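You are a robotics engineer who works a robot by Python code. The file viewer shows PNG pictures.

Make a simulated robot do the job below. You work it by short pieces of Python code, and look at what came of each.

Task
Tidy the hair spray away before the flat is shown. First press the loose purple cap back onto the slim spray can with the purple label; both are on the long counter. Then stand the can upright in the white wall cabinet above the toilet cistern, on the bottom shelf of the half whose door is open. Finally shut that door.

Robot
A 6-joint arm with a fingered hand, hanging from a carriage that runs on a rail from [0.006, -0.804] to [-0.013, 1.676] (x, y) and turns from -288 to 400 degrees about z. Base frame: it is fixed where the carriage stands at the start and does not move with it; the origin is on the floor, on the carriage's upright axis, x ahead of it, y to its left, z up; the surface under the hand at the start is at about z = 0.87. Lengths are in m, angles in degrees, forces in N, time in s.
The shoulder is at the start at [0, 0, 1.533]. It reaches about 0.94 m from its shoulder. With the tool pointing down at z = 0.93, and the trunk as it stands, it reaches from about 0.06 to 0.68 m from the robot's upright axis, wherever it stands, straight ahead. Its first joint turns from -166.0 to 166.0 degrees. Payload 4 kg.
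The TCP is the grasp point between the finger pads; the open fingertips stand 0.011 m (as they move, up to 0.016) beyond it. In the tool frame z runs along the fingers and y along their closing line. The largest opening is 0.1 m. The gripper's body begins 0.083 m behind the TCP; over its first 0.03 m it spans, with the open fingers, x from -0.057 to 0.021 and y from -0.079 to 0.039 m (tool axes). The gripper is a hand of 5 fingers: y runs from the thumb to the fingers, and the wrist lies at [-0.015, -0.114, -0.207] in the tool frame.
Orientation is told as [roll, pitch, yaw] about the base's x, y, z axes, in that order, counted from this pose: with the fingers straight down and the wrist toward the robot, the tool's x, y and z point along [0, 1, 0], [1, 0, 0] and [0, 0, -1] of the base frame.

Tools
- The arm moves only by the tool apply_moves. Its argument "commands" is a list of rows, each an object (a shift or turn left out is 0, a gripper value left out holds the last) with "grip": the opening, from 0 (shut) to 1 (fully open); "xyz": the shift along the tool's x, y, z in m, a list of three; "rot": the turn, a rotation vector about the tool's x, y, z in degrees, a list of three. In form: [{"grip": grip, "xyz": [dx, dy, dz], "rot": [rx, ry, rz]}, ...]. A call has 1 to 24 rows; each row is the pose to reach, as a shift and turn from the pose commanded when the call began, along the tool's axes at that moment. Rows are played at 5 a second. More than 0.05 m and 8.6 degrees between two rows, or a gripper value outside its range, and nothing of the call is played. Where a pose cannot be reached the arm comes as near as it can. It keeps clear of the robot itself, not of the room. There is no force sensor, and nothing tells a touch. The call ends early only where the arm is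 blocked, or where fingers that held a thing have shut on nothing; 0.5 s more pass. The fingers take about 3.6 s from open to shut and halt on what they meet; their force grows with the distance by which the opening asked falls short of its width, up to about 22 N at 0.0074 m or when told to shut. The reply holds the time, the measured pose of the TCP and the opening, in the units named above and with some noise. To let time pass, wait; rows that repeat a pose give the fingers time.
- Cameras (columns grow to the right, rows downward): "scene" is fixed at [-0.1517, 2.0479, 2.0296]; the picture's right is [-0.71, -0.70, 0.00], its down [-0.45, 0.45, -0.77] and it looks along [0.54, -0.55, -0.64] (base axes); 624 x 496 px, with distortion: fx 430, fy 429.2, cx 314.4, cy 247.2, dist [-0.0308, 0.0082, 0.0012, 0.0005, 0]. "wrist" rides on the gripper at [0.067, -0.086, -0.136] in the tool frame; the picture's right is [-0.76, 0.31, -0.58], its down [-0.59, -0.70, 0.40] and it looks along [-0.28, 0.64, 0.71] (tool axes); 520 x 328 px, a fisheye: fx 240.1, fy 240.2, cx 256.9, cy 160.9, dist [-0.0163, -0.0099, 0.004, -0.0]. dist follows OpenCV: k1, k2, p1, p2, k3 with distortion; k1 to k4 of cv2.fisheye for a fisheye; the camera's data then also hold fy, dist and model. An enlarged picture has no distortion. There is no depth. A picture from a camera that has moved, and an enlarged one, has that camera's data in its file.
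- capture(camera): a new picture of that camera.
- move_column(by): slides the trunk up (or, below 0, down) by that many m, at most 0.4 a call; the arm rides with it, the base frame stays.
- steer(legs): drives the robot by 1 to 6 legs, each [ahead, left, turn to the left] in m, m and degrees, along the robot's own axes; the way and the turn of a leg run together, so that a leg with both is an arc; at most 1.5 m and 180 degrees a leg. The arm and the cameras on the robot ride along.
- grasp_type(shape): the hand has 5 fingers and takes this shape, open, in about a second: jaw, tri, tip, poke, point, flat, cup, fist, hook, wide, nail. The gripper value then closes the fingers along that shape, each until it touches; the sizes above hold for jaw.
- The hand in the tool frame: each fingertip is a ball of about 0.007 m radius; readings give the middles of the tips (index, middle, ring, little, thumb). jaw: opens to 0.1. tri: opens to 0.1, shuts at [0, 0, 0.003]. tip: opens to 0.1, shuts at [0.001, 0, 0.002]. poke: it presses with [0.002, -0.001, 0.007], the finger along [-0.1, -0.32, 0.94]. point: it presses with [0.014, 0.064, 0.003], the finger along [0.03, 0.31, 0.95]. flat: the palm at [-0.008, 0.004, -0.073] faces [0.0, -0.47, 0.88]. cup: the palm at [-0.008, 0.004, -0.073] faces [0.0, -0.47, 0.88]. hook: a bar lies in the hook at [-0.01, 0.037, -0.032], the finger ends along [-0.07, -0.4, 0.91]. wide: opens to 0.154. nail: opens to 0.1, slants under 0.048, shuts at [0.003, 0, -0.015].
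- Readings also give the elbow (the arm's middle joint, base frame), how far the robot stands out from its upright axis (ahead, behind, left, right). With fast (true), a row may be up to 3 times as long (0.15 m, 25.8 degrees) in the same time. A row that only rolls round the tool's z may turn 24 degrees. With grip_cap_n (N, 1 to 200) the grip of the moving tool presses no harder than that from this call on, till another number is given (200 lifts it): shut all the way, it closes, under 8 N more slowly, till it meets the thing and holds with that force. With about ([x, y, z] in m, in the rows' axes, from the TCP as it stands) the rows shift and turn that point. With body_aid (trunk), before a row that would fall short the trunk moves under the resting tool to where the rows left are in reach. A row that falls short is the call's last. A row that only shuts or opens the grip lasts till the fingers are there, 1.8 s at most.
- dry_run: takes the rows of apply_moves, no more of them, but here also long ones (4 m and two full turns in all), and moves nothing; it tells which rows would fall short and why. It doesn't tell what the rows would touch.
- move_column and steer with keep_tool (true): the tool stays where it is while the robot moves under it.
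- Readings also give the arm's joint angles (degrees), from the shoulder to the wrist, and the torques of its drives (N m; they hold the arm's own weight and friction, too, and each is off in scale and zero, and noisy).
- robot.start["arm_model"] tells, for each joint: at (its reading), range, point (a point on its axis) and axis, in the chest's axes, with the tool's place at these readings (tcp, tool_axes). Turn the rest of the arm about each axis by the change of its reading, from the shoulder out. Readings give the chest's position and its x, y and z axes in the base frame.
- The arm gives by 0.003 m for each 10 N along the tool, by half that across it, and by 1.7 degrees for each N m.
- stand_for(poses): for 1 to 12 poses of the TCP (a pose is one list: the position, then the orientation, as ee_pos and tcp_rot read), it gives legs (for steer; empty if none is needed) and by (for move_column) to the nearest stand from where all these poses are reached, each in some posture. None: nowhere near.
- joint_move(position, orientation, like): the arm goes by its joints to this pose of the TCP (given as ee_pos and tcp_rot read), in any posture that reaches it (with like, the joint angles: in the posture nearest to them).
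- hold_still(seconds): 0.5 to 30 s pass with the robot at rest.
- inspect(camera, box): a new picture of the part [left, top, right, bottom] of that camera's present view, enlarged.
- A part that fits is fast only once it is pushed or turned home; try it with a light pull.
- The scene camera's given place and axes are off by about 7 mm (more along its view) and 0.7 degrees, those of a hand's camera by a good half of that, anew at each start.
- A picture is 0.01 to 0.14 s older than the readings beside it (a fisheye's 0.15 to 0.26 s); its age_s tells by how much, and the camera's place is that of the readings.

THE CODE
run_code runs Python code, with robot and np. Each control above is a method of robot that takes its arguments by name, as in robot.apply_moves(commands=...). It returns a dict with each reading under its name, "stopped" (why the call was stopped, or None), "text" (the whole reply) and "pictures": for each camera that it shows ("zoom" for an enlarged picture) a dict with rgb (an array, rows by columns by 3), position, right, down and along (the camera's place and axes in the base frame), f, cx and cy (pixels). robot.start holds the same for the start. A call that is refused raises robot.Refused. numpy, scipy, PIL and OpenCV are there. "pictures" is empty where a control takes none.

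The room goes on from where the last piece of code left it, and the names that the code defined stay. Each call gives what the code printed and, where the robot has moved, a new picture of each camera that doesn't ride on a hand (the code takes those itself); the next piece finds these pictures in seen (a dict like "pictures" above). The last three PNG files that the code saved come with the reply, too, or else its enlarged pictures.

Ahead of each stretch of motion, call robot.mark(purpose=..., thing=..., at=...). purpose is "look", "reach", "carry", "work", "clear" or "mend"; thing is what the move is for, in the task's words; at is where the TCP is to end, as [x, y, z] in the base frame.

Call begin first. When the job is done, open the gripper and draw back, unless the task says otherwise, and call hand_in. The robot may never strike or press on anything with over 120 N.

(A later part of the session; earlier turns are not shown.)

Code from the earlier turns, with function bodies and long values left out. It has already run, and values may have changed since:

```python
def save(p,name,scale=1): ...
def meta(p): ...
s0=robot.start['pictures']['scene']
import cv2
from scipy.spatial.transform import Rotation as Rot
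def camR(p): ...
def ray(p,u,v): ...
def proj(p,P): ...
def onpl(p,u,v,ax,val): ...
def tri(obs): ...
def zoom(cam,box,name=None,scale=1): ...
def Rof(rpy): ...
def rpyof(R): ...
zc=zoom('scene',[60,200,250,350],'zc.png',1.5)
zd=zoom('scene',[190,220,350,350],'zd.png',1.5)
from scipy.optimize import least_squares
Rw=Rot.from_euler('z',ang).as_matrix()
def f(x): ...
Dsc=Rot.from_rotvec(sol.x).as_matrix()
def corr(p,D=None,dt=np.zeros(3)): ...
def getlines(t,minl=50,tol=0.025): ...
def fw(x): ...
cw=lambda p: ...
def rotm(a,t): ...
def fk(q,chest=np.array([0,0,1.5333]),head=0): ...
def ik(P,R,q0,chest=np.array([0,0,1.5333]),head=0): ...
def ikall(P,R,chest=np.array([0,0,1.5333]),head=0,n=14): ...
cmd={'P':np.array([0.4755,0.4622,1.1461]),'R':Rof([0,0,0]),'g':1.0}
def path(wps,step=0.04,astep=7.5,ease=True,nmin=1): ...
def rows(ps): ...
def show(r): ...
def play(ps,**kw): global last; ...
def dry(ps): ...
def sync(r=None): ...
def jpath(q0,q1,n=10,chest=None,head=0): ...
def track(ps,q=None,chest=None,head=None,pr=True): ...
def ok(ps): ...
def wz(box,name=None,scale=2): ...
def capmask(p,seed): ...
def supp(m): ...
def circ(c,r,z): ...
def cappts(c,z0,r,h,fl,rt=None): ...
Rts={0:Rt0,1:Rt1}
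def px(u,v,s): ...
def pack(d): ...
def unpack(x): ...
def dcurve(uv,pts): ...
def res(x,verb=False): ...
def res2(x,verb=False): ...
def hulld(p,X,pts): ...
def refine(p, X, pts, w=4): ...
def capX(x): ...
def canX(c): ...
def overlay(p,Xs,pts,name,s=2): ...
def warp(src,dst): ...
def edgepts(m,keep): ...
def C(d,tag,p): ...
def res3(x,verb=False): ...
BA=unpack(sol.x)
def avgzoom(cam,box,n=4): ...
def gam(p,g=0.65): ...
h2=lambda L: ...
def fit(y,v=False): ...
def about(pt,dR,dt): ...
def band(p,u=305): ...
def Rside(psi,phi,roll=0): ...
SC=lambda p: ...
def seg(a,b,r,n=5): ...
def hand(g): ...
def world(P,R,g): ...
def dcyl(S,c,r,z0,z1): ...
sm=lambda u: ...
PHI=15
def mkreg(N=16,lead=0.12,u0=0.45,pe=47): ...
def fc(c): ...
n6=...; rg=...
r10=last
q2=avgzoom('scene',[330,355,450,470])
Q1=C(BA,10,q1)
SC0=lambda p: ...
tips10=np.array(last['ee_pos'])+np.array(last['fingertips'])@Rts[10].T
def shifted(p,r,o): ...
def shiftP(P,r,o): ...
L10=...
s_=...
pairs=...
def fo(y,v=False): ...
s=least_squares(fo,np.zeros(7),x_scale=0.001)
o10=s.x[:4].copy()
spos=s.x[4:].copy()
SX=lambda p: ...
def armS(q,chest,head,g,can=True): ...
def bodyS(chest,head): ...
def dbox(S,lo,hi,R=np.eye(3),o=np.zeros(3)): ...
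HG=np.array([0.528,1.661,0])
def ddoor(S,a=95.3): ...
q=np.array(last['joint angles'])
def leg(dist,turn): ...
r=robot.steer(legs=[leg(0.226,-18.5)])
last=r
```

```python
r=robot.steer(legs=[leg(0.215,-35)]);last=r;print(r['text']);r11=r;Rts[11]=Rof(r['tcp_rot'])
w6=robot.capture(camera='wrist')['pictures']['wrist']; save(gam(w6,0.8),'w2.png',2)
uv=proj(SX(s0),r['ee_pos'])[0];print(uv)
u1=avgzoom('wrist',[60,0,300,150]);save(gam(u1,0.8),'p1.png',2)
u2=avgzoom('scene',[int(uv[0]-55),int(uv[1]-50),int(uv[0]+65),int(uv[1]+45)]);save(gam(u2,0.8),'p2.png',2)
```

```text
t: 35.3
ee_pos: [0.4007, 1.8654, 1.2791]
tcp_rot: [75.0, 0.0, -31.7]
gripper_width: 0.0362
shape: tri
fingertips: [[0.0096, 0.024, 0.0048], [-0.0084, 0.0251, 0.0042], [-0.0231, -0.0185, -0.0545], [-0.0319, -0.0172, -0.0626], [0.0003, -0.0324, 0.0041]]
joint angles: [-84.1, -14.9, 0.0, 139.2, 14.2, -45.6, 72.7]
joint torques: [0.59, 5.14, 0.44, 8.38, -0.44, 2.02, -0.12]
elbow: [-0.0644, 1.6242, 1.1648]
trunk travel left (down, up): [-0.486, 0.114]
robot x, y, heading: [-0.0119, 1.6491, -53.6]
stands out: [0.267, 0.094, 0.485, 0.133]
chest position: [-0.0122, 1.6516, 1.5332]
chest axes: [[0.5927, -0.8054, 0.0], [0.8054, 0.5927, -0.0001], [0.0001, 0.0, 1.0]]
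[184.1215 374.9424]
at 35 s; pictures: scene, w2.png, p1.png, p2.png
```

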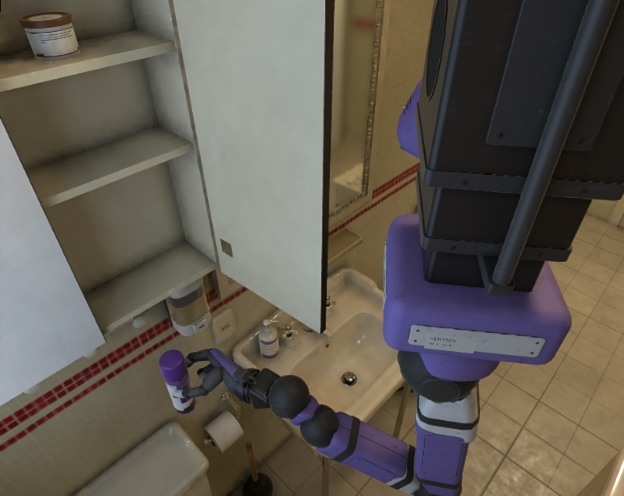

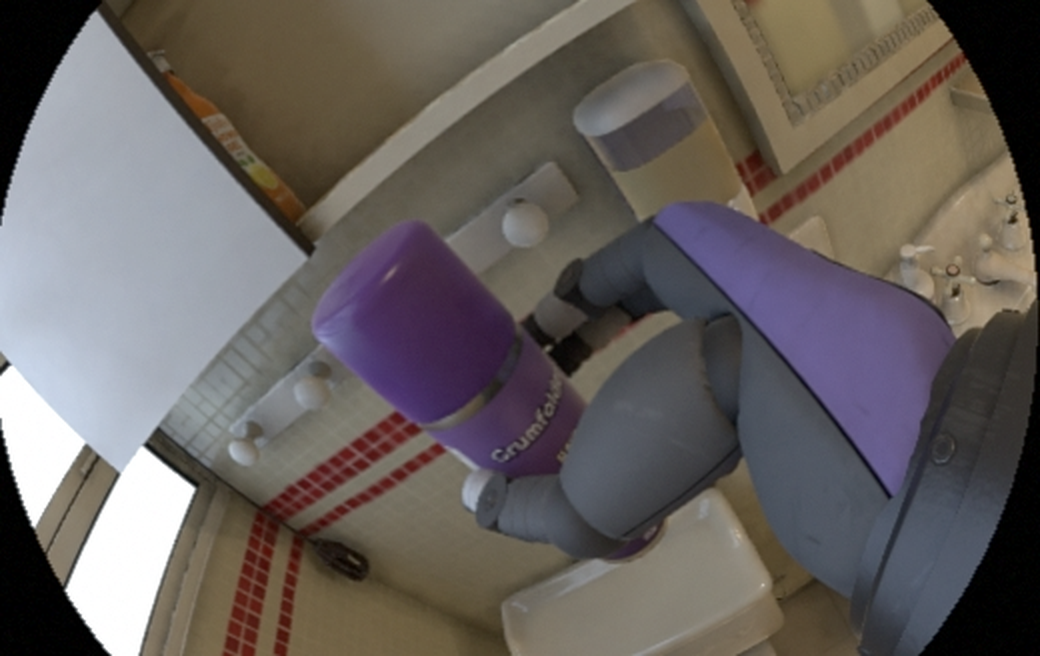

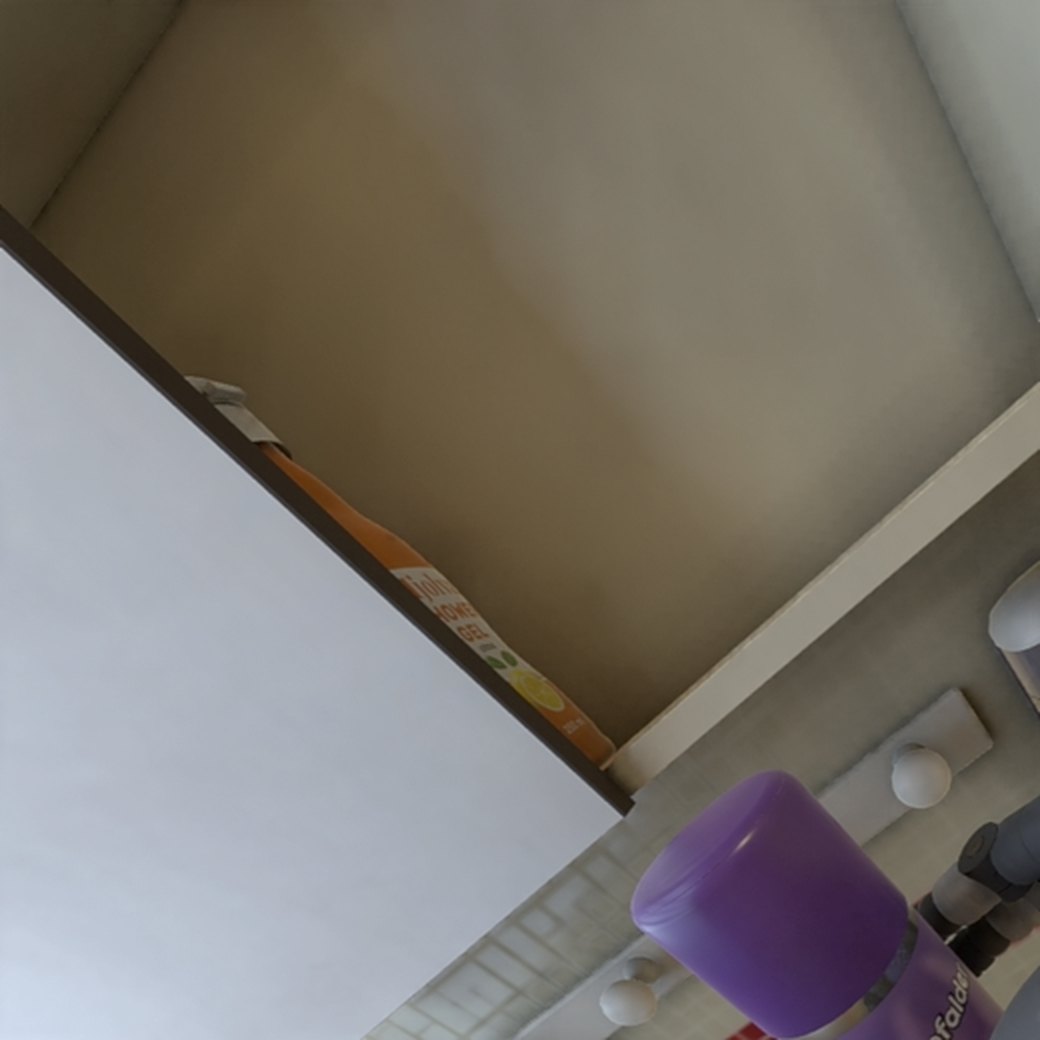

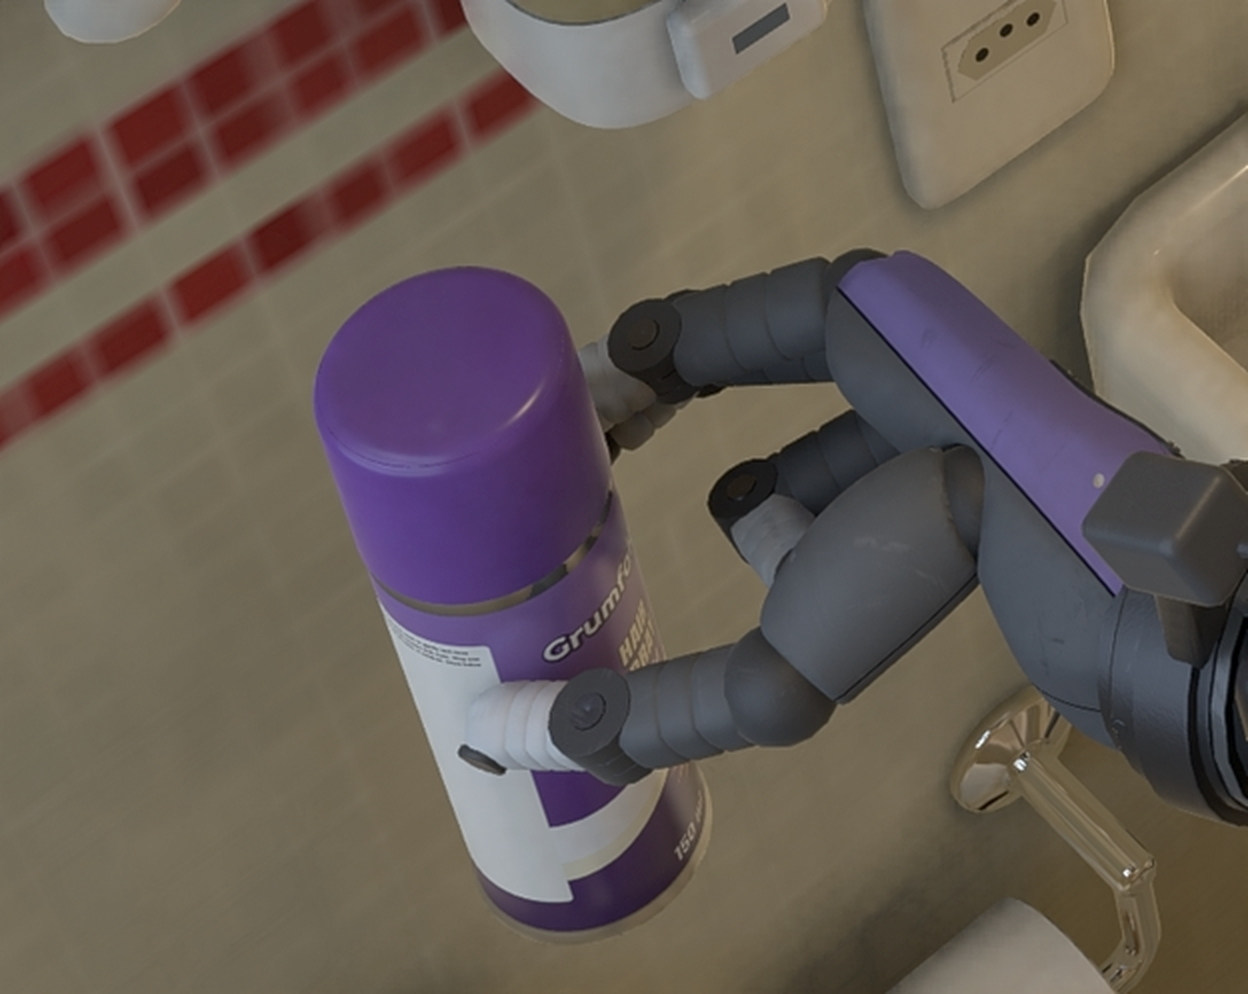

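```python
U1=C(BA,11,u1);W6=C(BA,11,w6)
u3=avgzoom('wrist',[140,100,360,310]);U3=C(BA,11,u3);save(gam(u3),'c4.png',2)
u4=avgzoom('wrist',[270,0,470,120]);U4=C(BA,11,u4);save(gam(u4),'p1.png',2)
L11=getlines(U1)+getlines(U3)+getlines(U4)+getlines(C(BA,11,avgzoom('wrist',[0,150,180,328],1)))
s_=least_squares(lambda x:np.array([(Rot.from_rotvec(x).as_matrix()@n)@Rw[:,k]*l for n,l,k in L11]),np.zeros(3),loss='cauchy',f_scale=0.3);print(len(L11),np.degrees(s_.x))
tips11=np.array(r11['ee_pos'])+np.array(r11['fingertips'])@Rts[11].T
KP=dict(closed=np.array([0.5206,1.9514,1.3546]),knob=np.array([0.6224,1.8507,1.2541]))
def fo(o):
    U=shifted(U1,r11,o)
    return np.r_[(proj(U,KP['closed'])[0]*2-[624,818])/4,(proj(U,KP['knob'])[0]*2-[921,777])/4,(proj(SX(u2),shiftP(tips11[4],r11,o))[0]*2-[497,722])/6,(o[3]-s_.x[2])/0.002,o[2]/0.003]
s=least_squares(fo,np.zeros(4),x_scale=0.001);o11=s.x.copy();print(o11,s.fun.round(1))
U=shifted(U1,r11,o11)
for uv_ in((620,747),(1038,383),(634,793),(1038,451)): print('shelf edge',onpl(U,uv_[0]/2,uv_[1]/2,0,0.540))
print('gel',tri([(U,538/2,690/2),(shifted(Q1,r10,o10),503/2,272/2)]))
zs=1.372
print('scene shelf',onpl(SX(zc),773/1.5,314/1.5,2,zs),onpl(SX(zc),624/1.5,201/1.5,2,zs),onpl(SX(zc),205/1.5,641/1.5,2,zs),onpl(SX(zc),122/1.5,457/1.5,2,zs))
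```

```text
79 [-0.0425 -0.0008 -0.224 ]
[-0.0007  0.0148  0.0003 -0.0039] [ 0.1 -0.5 -0.1  0.3  0.  -0.2 -0.   0.1]
shelf edge [0.54   1.9386 1.3746]
shelf edge [0.54   1.7283 1.374 ]
shelf edge [0.54   1.9494 1.3574]
shelf edge [0.54   1.7383 1.3569]
gel (array([0.5959, 1.969 , 1.4157]), [np.float64(0.00019512933400133757), np.float64(0.00019512933400099754)])
scene shelf [0.5402 1.6682 1.372 ] [0.6665 1.6693 1.372 ] [0.5393 1.9462 1.372 ] [0.6668 1.9253 1.372 ]
at 35 s; pictures: c4.png, p1.png
```

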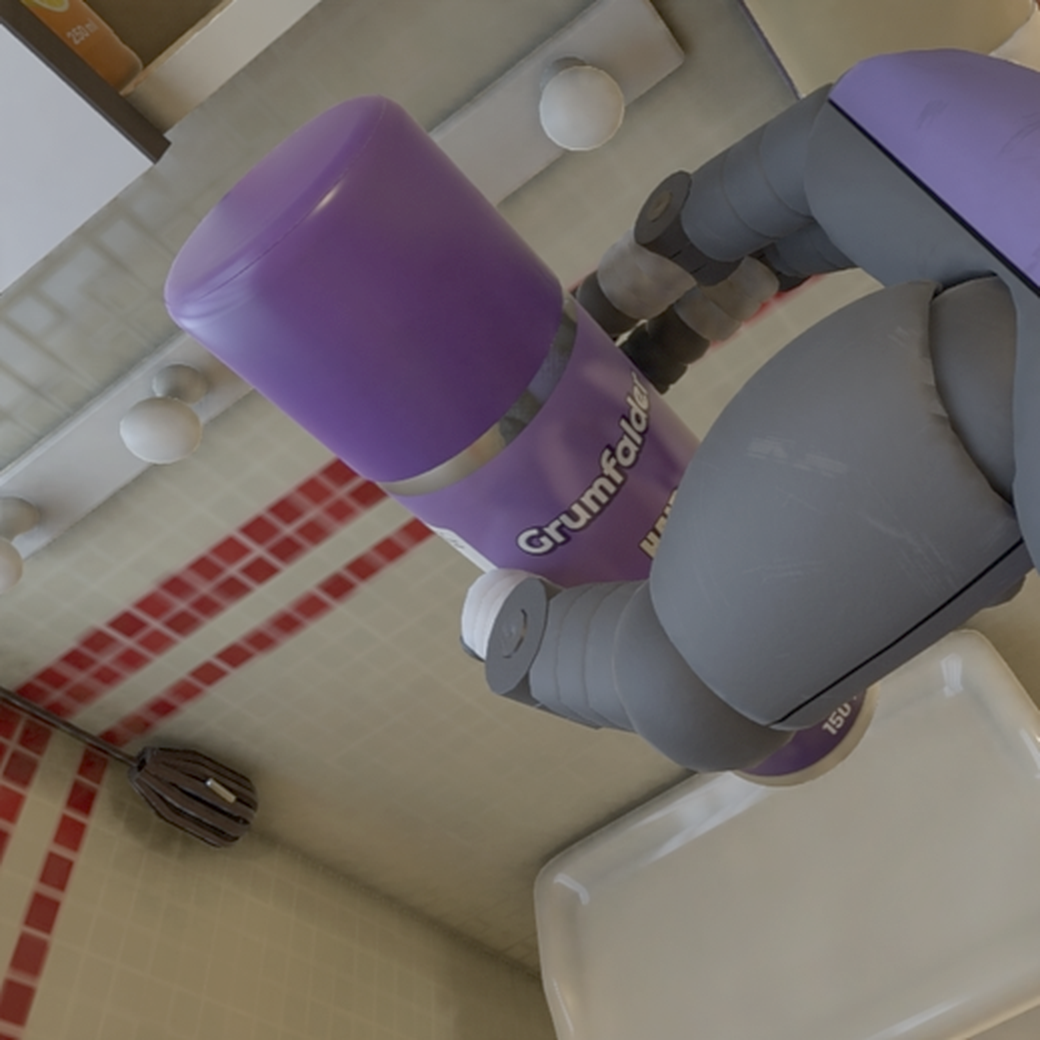

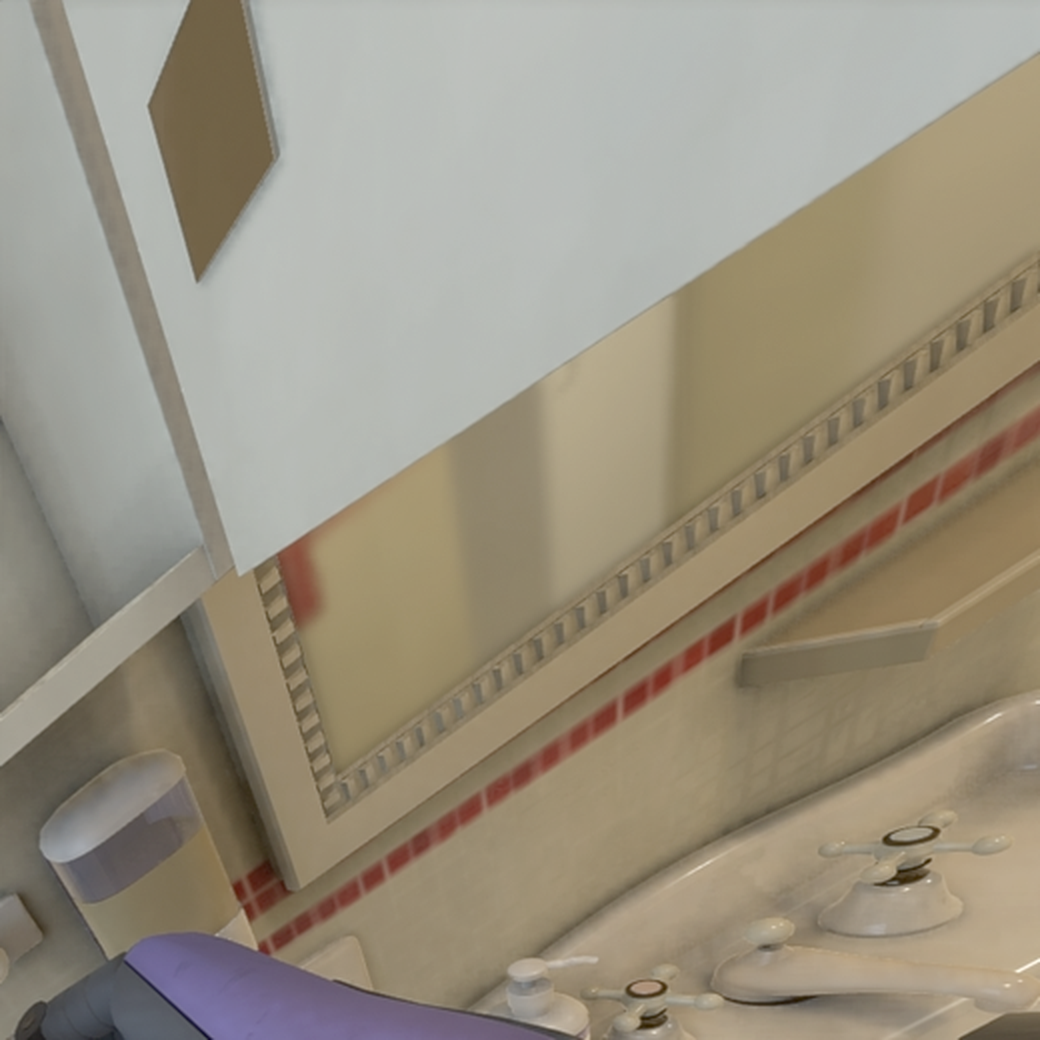

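```python
U4s=shifted(U4,r11,o11)
print('front corner',tri([(SX(zc),773/1.5,314/1.5),(U4s,202/2,546/2)]),'door hinge in',tri([(SX(zd),191/1.5,296/1.5),(U4s,240/2,576/2)]))
def fullcan(H=0.169): return np.vstack([circ([0,0],0.0215,0),circ([0,0],0.0228,0.003),cappts([0,0],0.1245,0.0232,H-0.1245,0.005,0.0229)])
def canP(x,H=0.169): return fullcan(H)@Rot.from_rotvec([x[3],x[4],0]).as_matrix().T+x[:3]
def bandP(x,h): return circ([0,0],0.023,h)@Rot.from_rotvec([x[3],x[4],0]).as_matrix().T+x[:3]
wpts=h2([(165,298),(185,240),(250,169),(320,114),(375,96),(420,124),(500,212),(560,283),(640,373),(690,432),(200,342),(290,413),(380,486),(470,560),(750,781),(790,785),(840,762),(872,715)])
spts=h2([(314,400),(335,335),(390,286),(470,266),(540,293),(575,355),(605,460),(645,590),(710,805),(700,865),(650,920),(570,945),(505,920),(465,830),(420,705),(372,572),(330,465)])
sband=h2([(400,596),(450,606),(510,594),(570,556)]);wband=h2([(410,478),(460,455),(510,408),(550,350)])
U3s=shifted(U3,r11,o11);S2=SX(u2)
def fcan(x):
    X=canP(x,x[5]);return np.r_[hulld(U3s,X,wpts),hulld(S2,X,spts),dcurve(proj(S2,bandP(x,x[6])),sband),dcurve(proj(U3s,bandP(x,x[6])),wband)]
Pw=shiftP(r11['ee_pos'],r11,o11)
s=least_squares(fcan,np.r_[Pw-[0,0,0.0935],0,0,0.169,0.1245],x_scale=0.001,loss='soft_l1');print(s.x,np.degrees(s.x[3:5]),s.fun.round(1));print('base rel TCP',s.x[:3]-Pw)
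xc=s.x.copy()
# same wrist-only fit at the grasp (can known upright) and now, for comparison
g0=h2([(175,280),(200,222),(260,155),(325,104),(378,86),(420,112),(500,204),(560,272),(640,363),(690,421),(210,327),(290,392),(380,467),(470,541),(750,784),(790,790),(840,768),(880,715)])
for nm,p,pts,P,R in(('grasp',C(BA,8,n6),g0,np.array(rg['ee_pos']),Rts[8]),('now',U3,wpts,np.array(r11['ee_pos']),Rts[11])):
    s=least_squares(lambda x:hulld(p,canP(x,xc[5]),pts),np.r_[P-[0,0,0.0935],0,0],x_scale=0.001);print(nm,s.x[:3]-P,np.degrees(s.x[3:5]),'tool',np.degrees(R.T@np.r_[s.x[3:5],0]),np.abs(s.fun).max())
```

```text
front corner (array([0.5406, 1.6679, 1.3716]), [np.float64(8.755988358283845e-05), np.float64(8.755988358267616e-05)]) door hinge in (array([0.5249, 1.6678, 1.3545]), [np.float64(0.000674452957011635), np.float64(0.0006744529570115758)])
[ 0.3957  1.8824  1.1889  0.0016 -0.0053  0.1657  0.1215] [ 0.0914 -0.3042] [ 0.8 -0.1 -0.3 -1.  -2.2 -0.   0.5 -0.6  0.1 -0.4  2.8  1.   0.2  0.4
  0.1  1.   1.2  2.  -0.7  1.4  2.9  3.   0.6  0.4 -1.2 -0.7 -0.2 -1.2
 -2.7 -1.6  0.2  0.2 -0.9 -2.1 -0.5 -1.3 -2.7 -3.4 -2.9  1.   1.6  0.3
  0.1]
base rel TCP [-0.0051  0.0039 -0.0904]
grasp [-0.0042  0.0026 -0.0905] [-0.1008  2.0208] tool [ 0.3593 -1.4543  1.36  ] 2.1478365981897767
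now [-0.0055  0.0034 -0.0906] [-0.0442 -0.5948] tool [-0.137   0.275  -0.5113] 1.1552952248319244
at 35 s; pictures: none, as the robot has not moved
```

```python
def dcab(S):
    return min(dbox(S,[0.54,1.652,1.356],[0.68,2.25,1.373]),dbox(S,[0.545,1.652,1.655],[0.68,2.25,1.672]),dbox(S,[0.666,1.652,1.35],[0.7,2.25,2.03]),dbox(S,[0.54,1.652,1.356],[0.68,1.668,2.03]),dbox(S,[0.52,1.951,1.355],[0.538,2.25,2.03]),dbox(S,[0.585,1.935,1.37],[0.64,2.01,1.58]))
def heading(r): return np.degrees(np.arctan2(r['chest axes'][0][1],r['chest axes'][0][0]))
def toW(S,r,o): return np.c_[shiftP(S[:,:3],r,o),S[:,3]]
PL=np.array([0.603,1.8135,1.464]);RL=Rside(44,PHI)
wp_in=[([0.435,1.853,1.462],Rside(54,PHI)),([0.50,1.836,1.488],Rside(50,PHI)),([0.575,1.82,1.486],Rside(45.5,PHI)),(PL+[0,0,0.012],RL)]
sync();cmd['P']=cmd['P']+[0,0,0.105];ch=np.array(last['chest position'])+[0,0,0.105]
ps=path(wp_in,step=0.03);qs,em=track(ps,chest=ch,pr=False);mn=1
for (P,R,g),q in zip(ps,qs):
    S=toW(armS(q,ch,heading(last),0.45,False),r11,o11);cb=toW(np.c_[circ(P[:2]+[-0.004,0.004],0.023,P[2]-0.093),np.zeros(180)],r11,o11)
    print(P.round(3),q.round(0),'door %.3f cab %.3f can %.3f'%(ddoor(S),dcab(S),dcab(cb)));mn=min(mn,ddoor(S),dcab(S))
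print(em,mn)
if em<1e-3 and mn>0.018:
    robot.mark(purpose='carry',thing='spray can',at=PL.tolist())
    last=robot.move_column(by=0.105);show(last);sync()
    ps=path(wp_in,step=0.03)
    if ok(ps):
        r=play(ps);r12=r;Rts[12]=Rof(r['tcp_rot'])
        v1=avgzoom('wrist',[140,100,360,310]);save(gam(v1),'c4.png',2)
        v2=avgzoom('scene',[70,205,210,325]);save(gam(v2,0.8),'p2.png',2)
        w7=robot.capture(camera='wrist')['pictures']['wrist']; save(gam(w7,0.8),'w2.png',2)
```

```text
[0.404 1.864 1.403] [-86. -12.   0. 141.  19. -50.  69.] door 0.083 cab 0.104 can 0.124
[0.416 1.859 1.437] [-88.  -6.   0. 144.  31. -57.  58.] door 0.082 cab 0.104 can 0.105
[0.433 1.854 1.46 ] [-90.   1.   0. 144.  44. -61.  45.] door 0.081 cab 0.105 can 0.088
[0.458 1.846 1.477] [-88.   8.   0. 142.  50. -64.  38.] door 0.078 cab 0.100 can 0.064
[0.491 1.838 1.487] [-84.  12.   0. 138.  45. -65.  42.] door 0.074 cab 0.083 can 0.037
[0.523 1.831 1.488] [-80.  14.   0. 133.  37. -64.  50.] door 0.071 cab 0.077 can 0.022
[0.556 1.824 1.487] [-77.  17.   0. 127.  32. -62.  55.] door 0.067 cab 0.070 can 0.021
[0.588 1.817 1.483] [-74.  19.   0. 122.  28. -60.  59.] door 0.059 cab 0.045 can 0.017
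[0.603 1.814 1.476] [-73.  20.   0. 119.  25. -58.  62.] door 0.054 cab 0.030 can 0.010
1.1941378000829372e-11 0.029897619198883903
t 37.1 stop None pos [0.3998, 1.8658, 1.3819] rot [74.9, 0.0, -31.8] w 0.0362 q [-84.1, -14.9, 0.0, 139.1, 14.2, -45.5, 72.7] tq [0.48, 4.96, 1.41, 9.3, -0.43, 1.96, -0.14] chest [-0.0125, 1.6521, 1.6383]
every row is in reach
t 39.5 stop None pos [0.6048, 1.8132, 1.4774] rot [75.0, 0.2, -45.7] w 0.0362 q [-72.6, 20.0, 0.0, 118.3, 24.2, -58.4, 62.7] tq [0.53, 17.2, 1.05, 7.88, -0.91, 1.96, -0.11] chest [-0.0125, 1.652, 1.6383]
at 40 s; pictures: scene, c4.png, p2.png, w2.png
```

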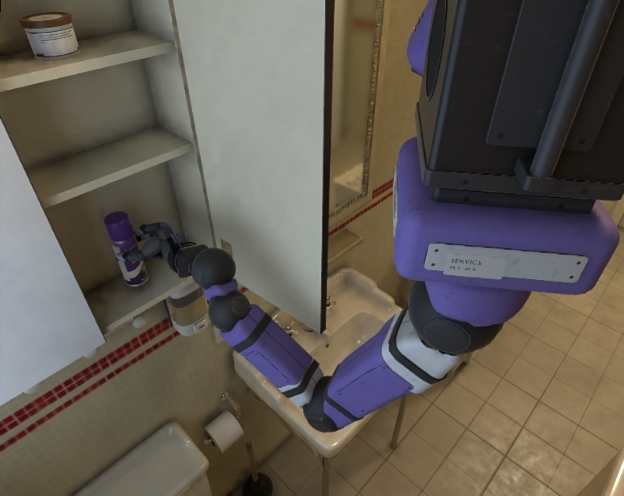

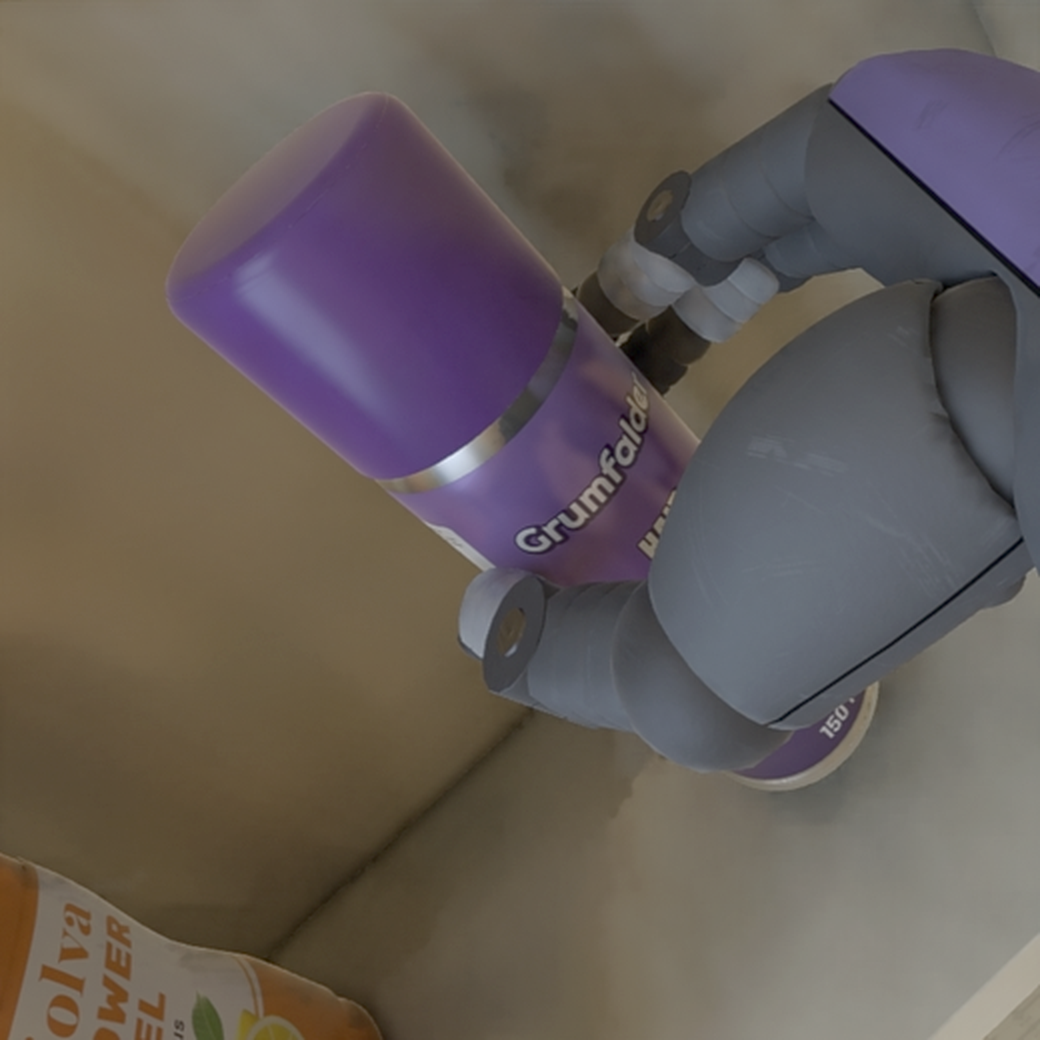

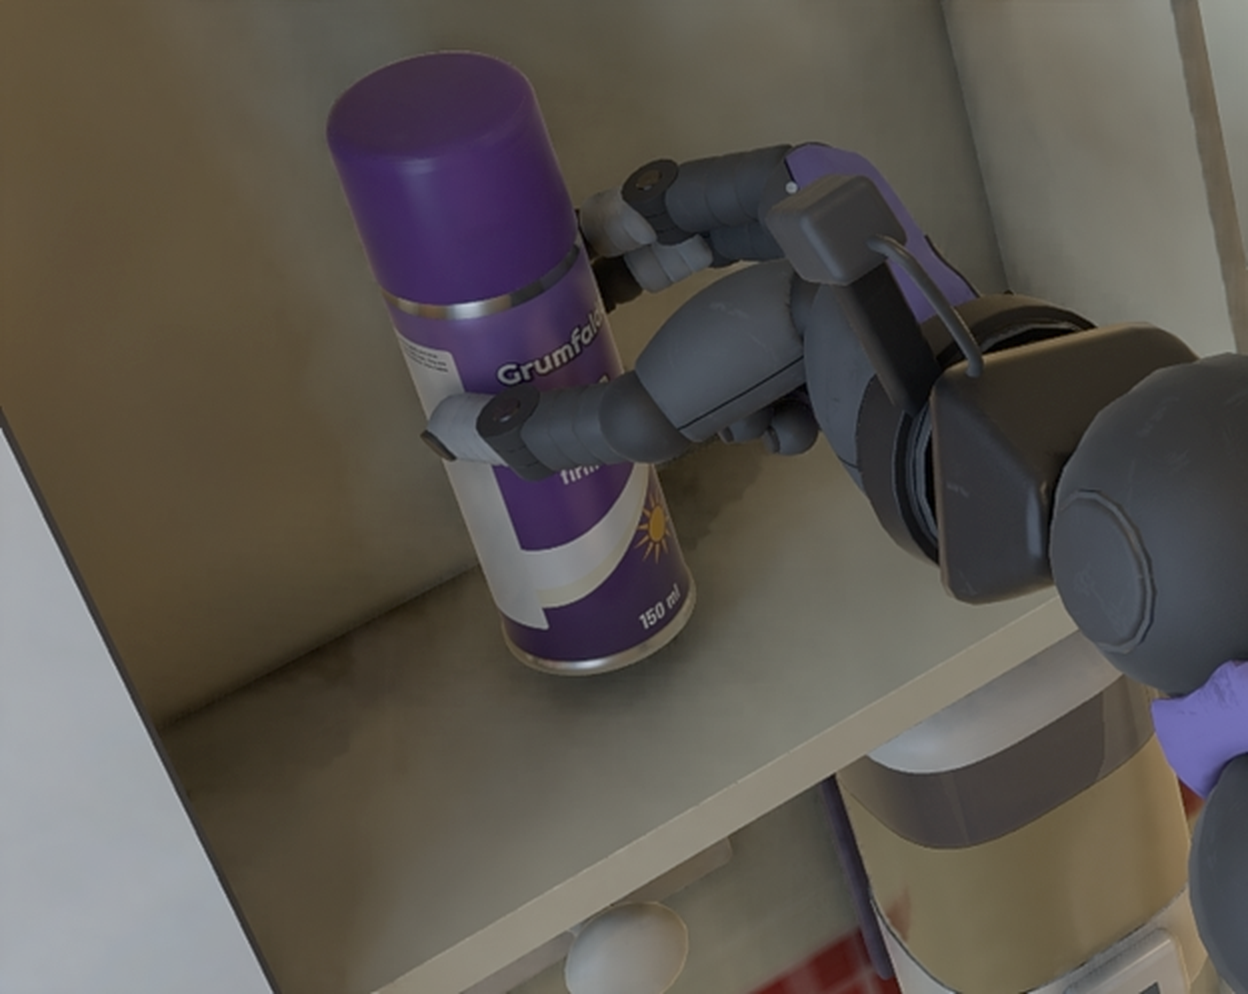

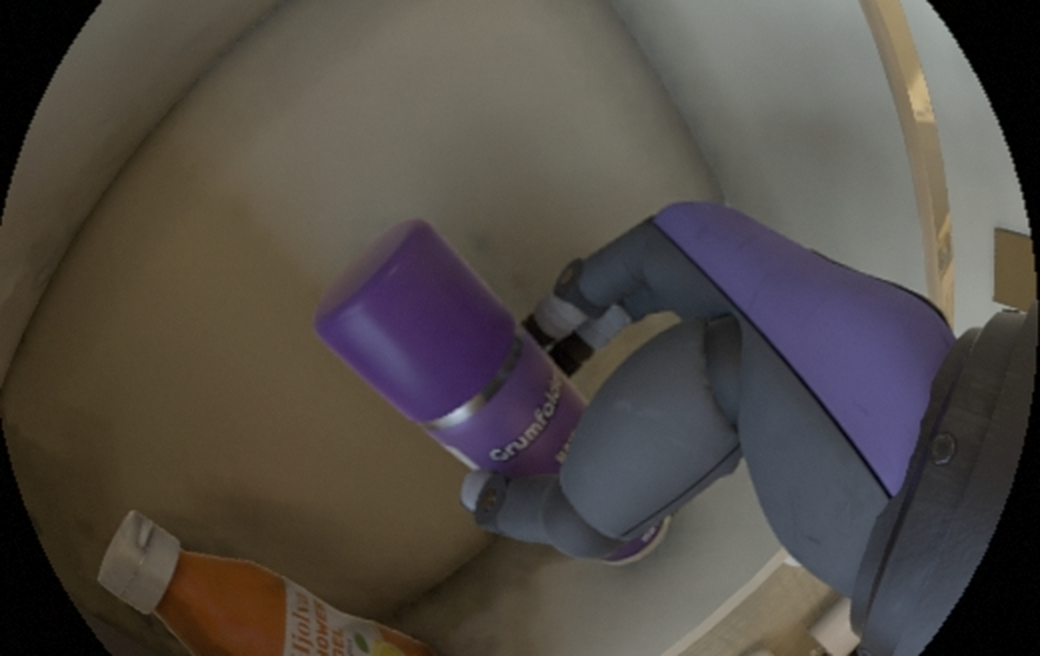

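```python
P5=cmd['P'].copy()
r=play([(P5+[0,0,-d],RL,0.25) for d in (0.005,0.010,0.0135,0.016)]);print(cmd['P'],r['fingertips'])
v3=avgzoom('wrist',[140,100,360,310]);save(gam(v3),'c4.png',2)
v4=avgzoom('scene',[70,205,210,325]);save(gam(v4,0.8),'p2.png',2)
def shift(a,b,box):
    x0,y0,x1,y1=box;g=lambda p:cv2.cvtColor(p['rgb'],cv2.COLOR_RGB2GRAY).astype(np.float32)
    A=cv2.resize(g(a),None,fx=4,fy=4,interpolation=cv2.INTER_CUBIC);B=cv2.resize(g(b),None,fx=4,fy=4,interpolation=cv2.INTER_CUBIC)
    m=cv2.matchTemplate(B,A[y0*4:y1*4,x0*4:x1*4],cv2.TM_CCOEFF_NORMED);_,v,_,l=cv2.minMaxLoc(m);return l[0]/4-x0,l[1]/4-y0,round(v,2)
print('can',shift(v2,v4,(205,140,290,195)),'hand',shift(v2,v4,(385,85,450,140)),'per mm',(proj(SX(v2),[0.6,1.83,1.48])-proj(SX(v2),[0.6,1.83,1.481])))
```

```text
t 40.6 stop None pos [0.6042, 1.8137, 1.4631] rot [75.1, 0.1, -45.7] w 0.0362 q [-72.5, 18.2, 0.0, 117.5, 22.3, -55.9, 64.9] tq [0.59, 15.01, 1.12, 6.75, -0.77, 1.39, -0.08] chest [-0.0124, 1.6521, 1.6383]
[0.603  1.8135 1.46  ] [[0.0096, 0.024, 0.0048], [-0.0084, 0.0251, 0.0042], [-0.0231, -0.0185, -0.0545], [-0.0319, -0.0172, -0.0626], [0.0013, -0.0322, 0.0025]]
can (7.5, 25.0, 0.98) hand (7.75, 31.25, 0.95) per mm [[0.5588 1.5731]]
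at 41 s; pictures: scene, c4.png, p2.png
```

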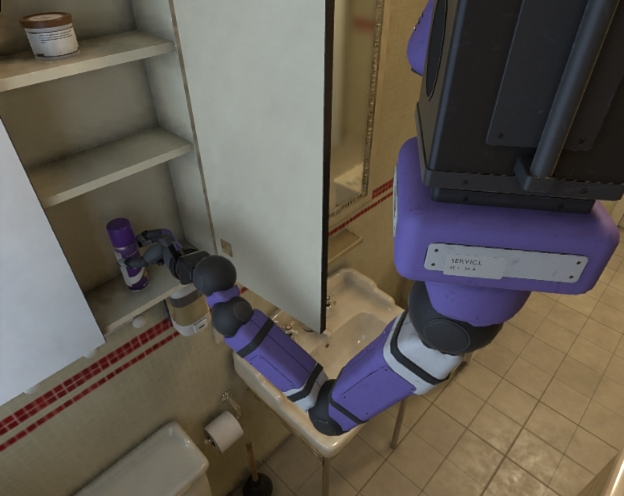

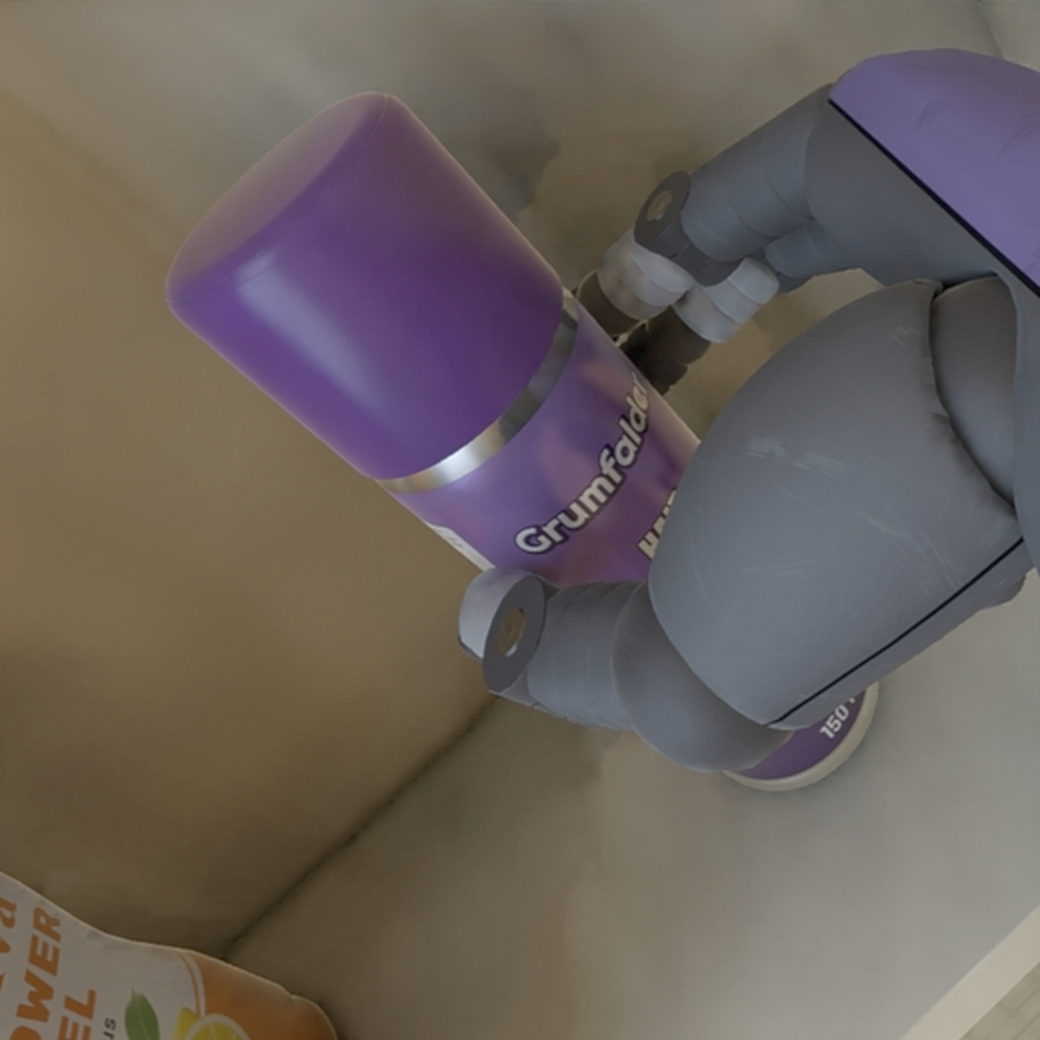

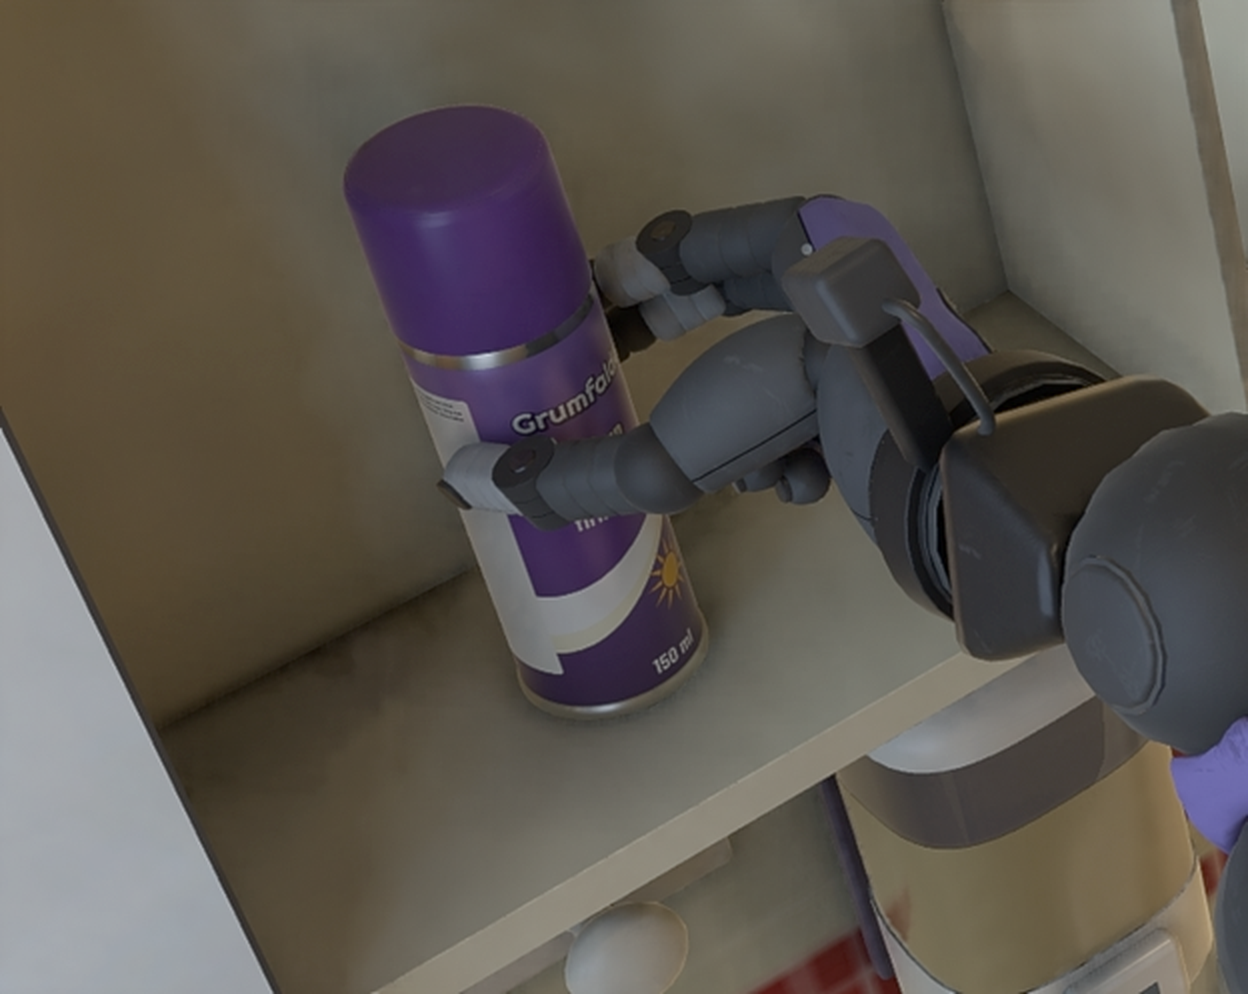

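```python
canW=shiftP(np.array(last['ee_pos']),r11,o11)[:2]+[-0.004,0.005];print(canW)
ch=np.array(last['chest position']);hd=heading(last)
sv=dict(cmd);cmd['g']=0.8
wp_out=[([0.565,1.797,1.464],Rside(42,PHI),0.8),([0.51,1.797,1.46],Rside(44,13),0.75),([0.41,1.83,1.43],Rside(55,7),0.45),([0.305,1.865,1.395],Rside(69,0),0.15)]
ps_out=path(wp_out,step=0.033);cmd.update(sv)
qs,em=track(ps_out,pr=False)
for (P,R,g),q in zip(ps_out,qs):
    S=toW(armS(q,ch,hd,g,False),r11,o11);print(P.round(3),q.round(0),'door %.3f cab %.3f can %.3f'%(ddoor(S),dcab(S),dcyl(S,canW,0.0235,1.372,1.54)))
print(em);ok(ps_out);qe=qs[-1]
YR=1.25;TH_=-16
for y in np.linspace(1.667,YR,12):
    th=np.interp(y,[YR,1.47,1.667],[TH_,-26,-54]);c=np.array([-0.0077*y,y,1.638]);S=armS(qe,c,th,0.15,False)
    print('%.3f %.0f arm %.3f body %.3f minx %.2f'%(y,th,ddoor(S),ddoor(bodyS(c,th)),S[:,0].min()),fk(qe,c,th)[0], '| single leg %.3f %.3f'%(ddoor(armS(qe,c,np.interp(y,[YR,1.667],[TH_+4,-54]),0.15,False)),ddoor(bodyS(c,np.interp(y,[YR,1.667],[TH_+4,-54])))))
HH=np.array([0.526,1.655]);RHO=0.24
def doorpose(a,gap=0.0,z=1.42):
    t=np.radians(a);u=np.array([-np.sin(t),np.cos(t)]);n=np.array([np.cos(t),np.sin(t)])
    R=Rside(np.interp(a,[0,95],[28,88]),0);N=np.r_[n,0]
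    T=np.array([[0.008,0.0145,0.003],[-0.008,0.0145,0.004],[0,-0.0145,0.003]])@R.T
    return np.r_[HH+RHO*u-n*(0.003+(T@N).max()+0.0075+gap),z],R
q=qe
for a in (95,80,60,40,20,10,0.4):
    P,R=doorpose(a);q,e=ik(P,R,q,c,TH_);print(a,P,q.round(0),round(e,4))
```

```text
[0.6001 1.831 ]
[0.587 1.804 1.463] [-73.  16.   0. 121.  26. -57.  61.] door 0.052 cab 0.034 can 0.015
[0.553 1.797 1.464] [-76.  12.   0. 128.  34. -58.  55.] door 0.049 cab 0.048 can 0.021
[0.517 1.797 1.461] [-77.   7.   0. 134.  33. -57.  56.] door 0.052 cab 0.061 can 0.038
[0.483 1.801 1.455] [-75.  -0.   0. 138.  22. -55.  67.] door 0.051 cab 0.068 can 0.062
[0.451 1.813 1.444] [-74.  -7.   0. 141.  12. -51.  76.] door 0.051 cab 0.078 can 0.089
[0.418 1.827 1.433] [-74. -13.   0. 142.   6. -45.  82.] door 0.055 cab 0.099 can 0.122
[0.386 1.838 1.422] [-73. -20.   0. 143.  -3. -38.  88.] door 0.061 cab 0.128 can 0.158
[0.353 1.849 1.412] [-71. -25.   0. 144. -10. -31.  93.] door 0.069 cab 0.154 can 0.189
[0.321 1.86  1.401] [-69. -31.   0. 143. -16. -23.  96.] door 0.079 cab 0.182 can 0.218
[0.305 1.865 1.395] [-68. -33.   0. 143. -19. -19.  96.] door 0.085 cab 0.197 can 0.233
1.1368863369125753e-11
every row is in reach
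1.667 -54 arm 0.085 body 0.085 minx -0.18 [0.3058 1.8781 1.3947] | single leg 0.085 0.085
1.629 -49 arm 0.072 body 0.091 minx -0.17 [0.2848 1.8692 1.3947] | single leg 0.066 0.096
1.591 -43 arm 0.062 body 0.103 minx -0.17 [0.2612 1.8581 1.3947] | single leg 0.050 0.112
1.553 -38 arm 0.056 body 0.118 minx -0.16 [0.2353 1.8447 1.3947] | single leg 0.039 0.124
1.515 -32 arm 0.058 body 0.134 minx -0.15 [0.2071 1.8288 1.3947] | single leg 0.032 0.141
1.477 -27 arm 0.064 body 0.153 minx -0.14 [0.177  1.81   1.3947] | single leg 0.026 0.162
1.440 -25 arm 0.049 body 0.177 minx -0.13 [0.1629 1.7798 1.3947] | single leg 0.013 0.186
1.402 -23 arm 0.035 body 0.205 minx -0.13 [0.1529 1.747  1.3947] | single leg 0.012 0.211
1.364 -21 arm 0.036 body 0.234 minx -0.13 [0.1427 1.7138 1.3947] | single leg 0.024 0.238
1.326 -19 arm 0.040 body 0.265 minx -0.12 [0.1324 1.6804 1.3947] | single leg 0.039 0.265
1.288 -18 arm 0.050 body 0.297 minx -0.12 [0.122  1.6466 1.3947] | single leg 0.060 0.294
1.250 -16 arm 0.067 body 0.329 minx -0.11 [0.1114 1.6125 1.3947] | single leg 0.086 0.323
95 [0.2882 1.6189 1.42  ] [-55. -14.   0. 136. -14. -30.  97.] 0.0
80 [0.2872 1.6828 1.42  ] [-84.  -6.   0. 128.  31. -29.  74.] 0.0
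60 [0.3102 1.7612 1.42  ] [-96.  12.   0. 109.  55. -19.  65.] 0.0
40 [0.3582 1.8275 1.42  ] [-97.  31.   0.  80.  66.  -9.  71.] 0.0
20 [0.4257 1.8739 1.42  ] [-93.  63.   0.  15.  74.   3. 102.] 0.0017
10 [0.4645 1.8879 1.42  ] [-90.  65.   0.  14.  70.   2. 100.] 0.0308
0.4 [0.5035 1.8948 1.42  ] [-87.  66.   0.  13.  67.   0.  99.] 0.0572
at 41 s; pictures: scene
```

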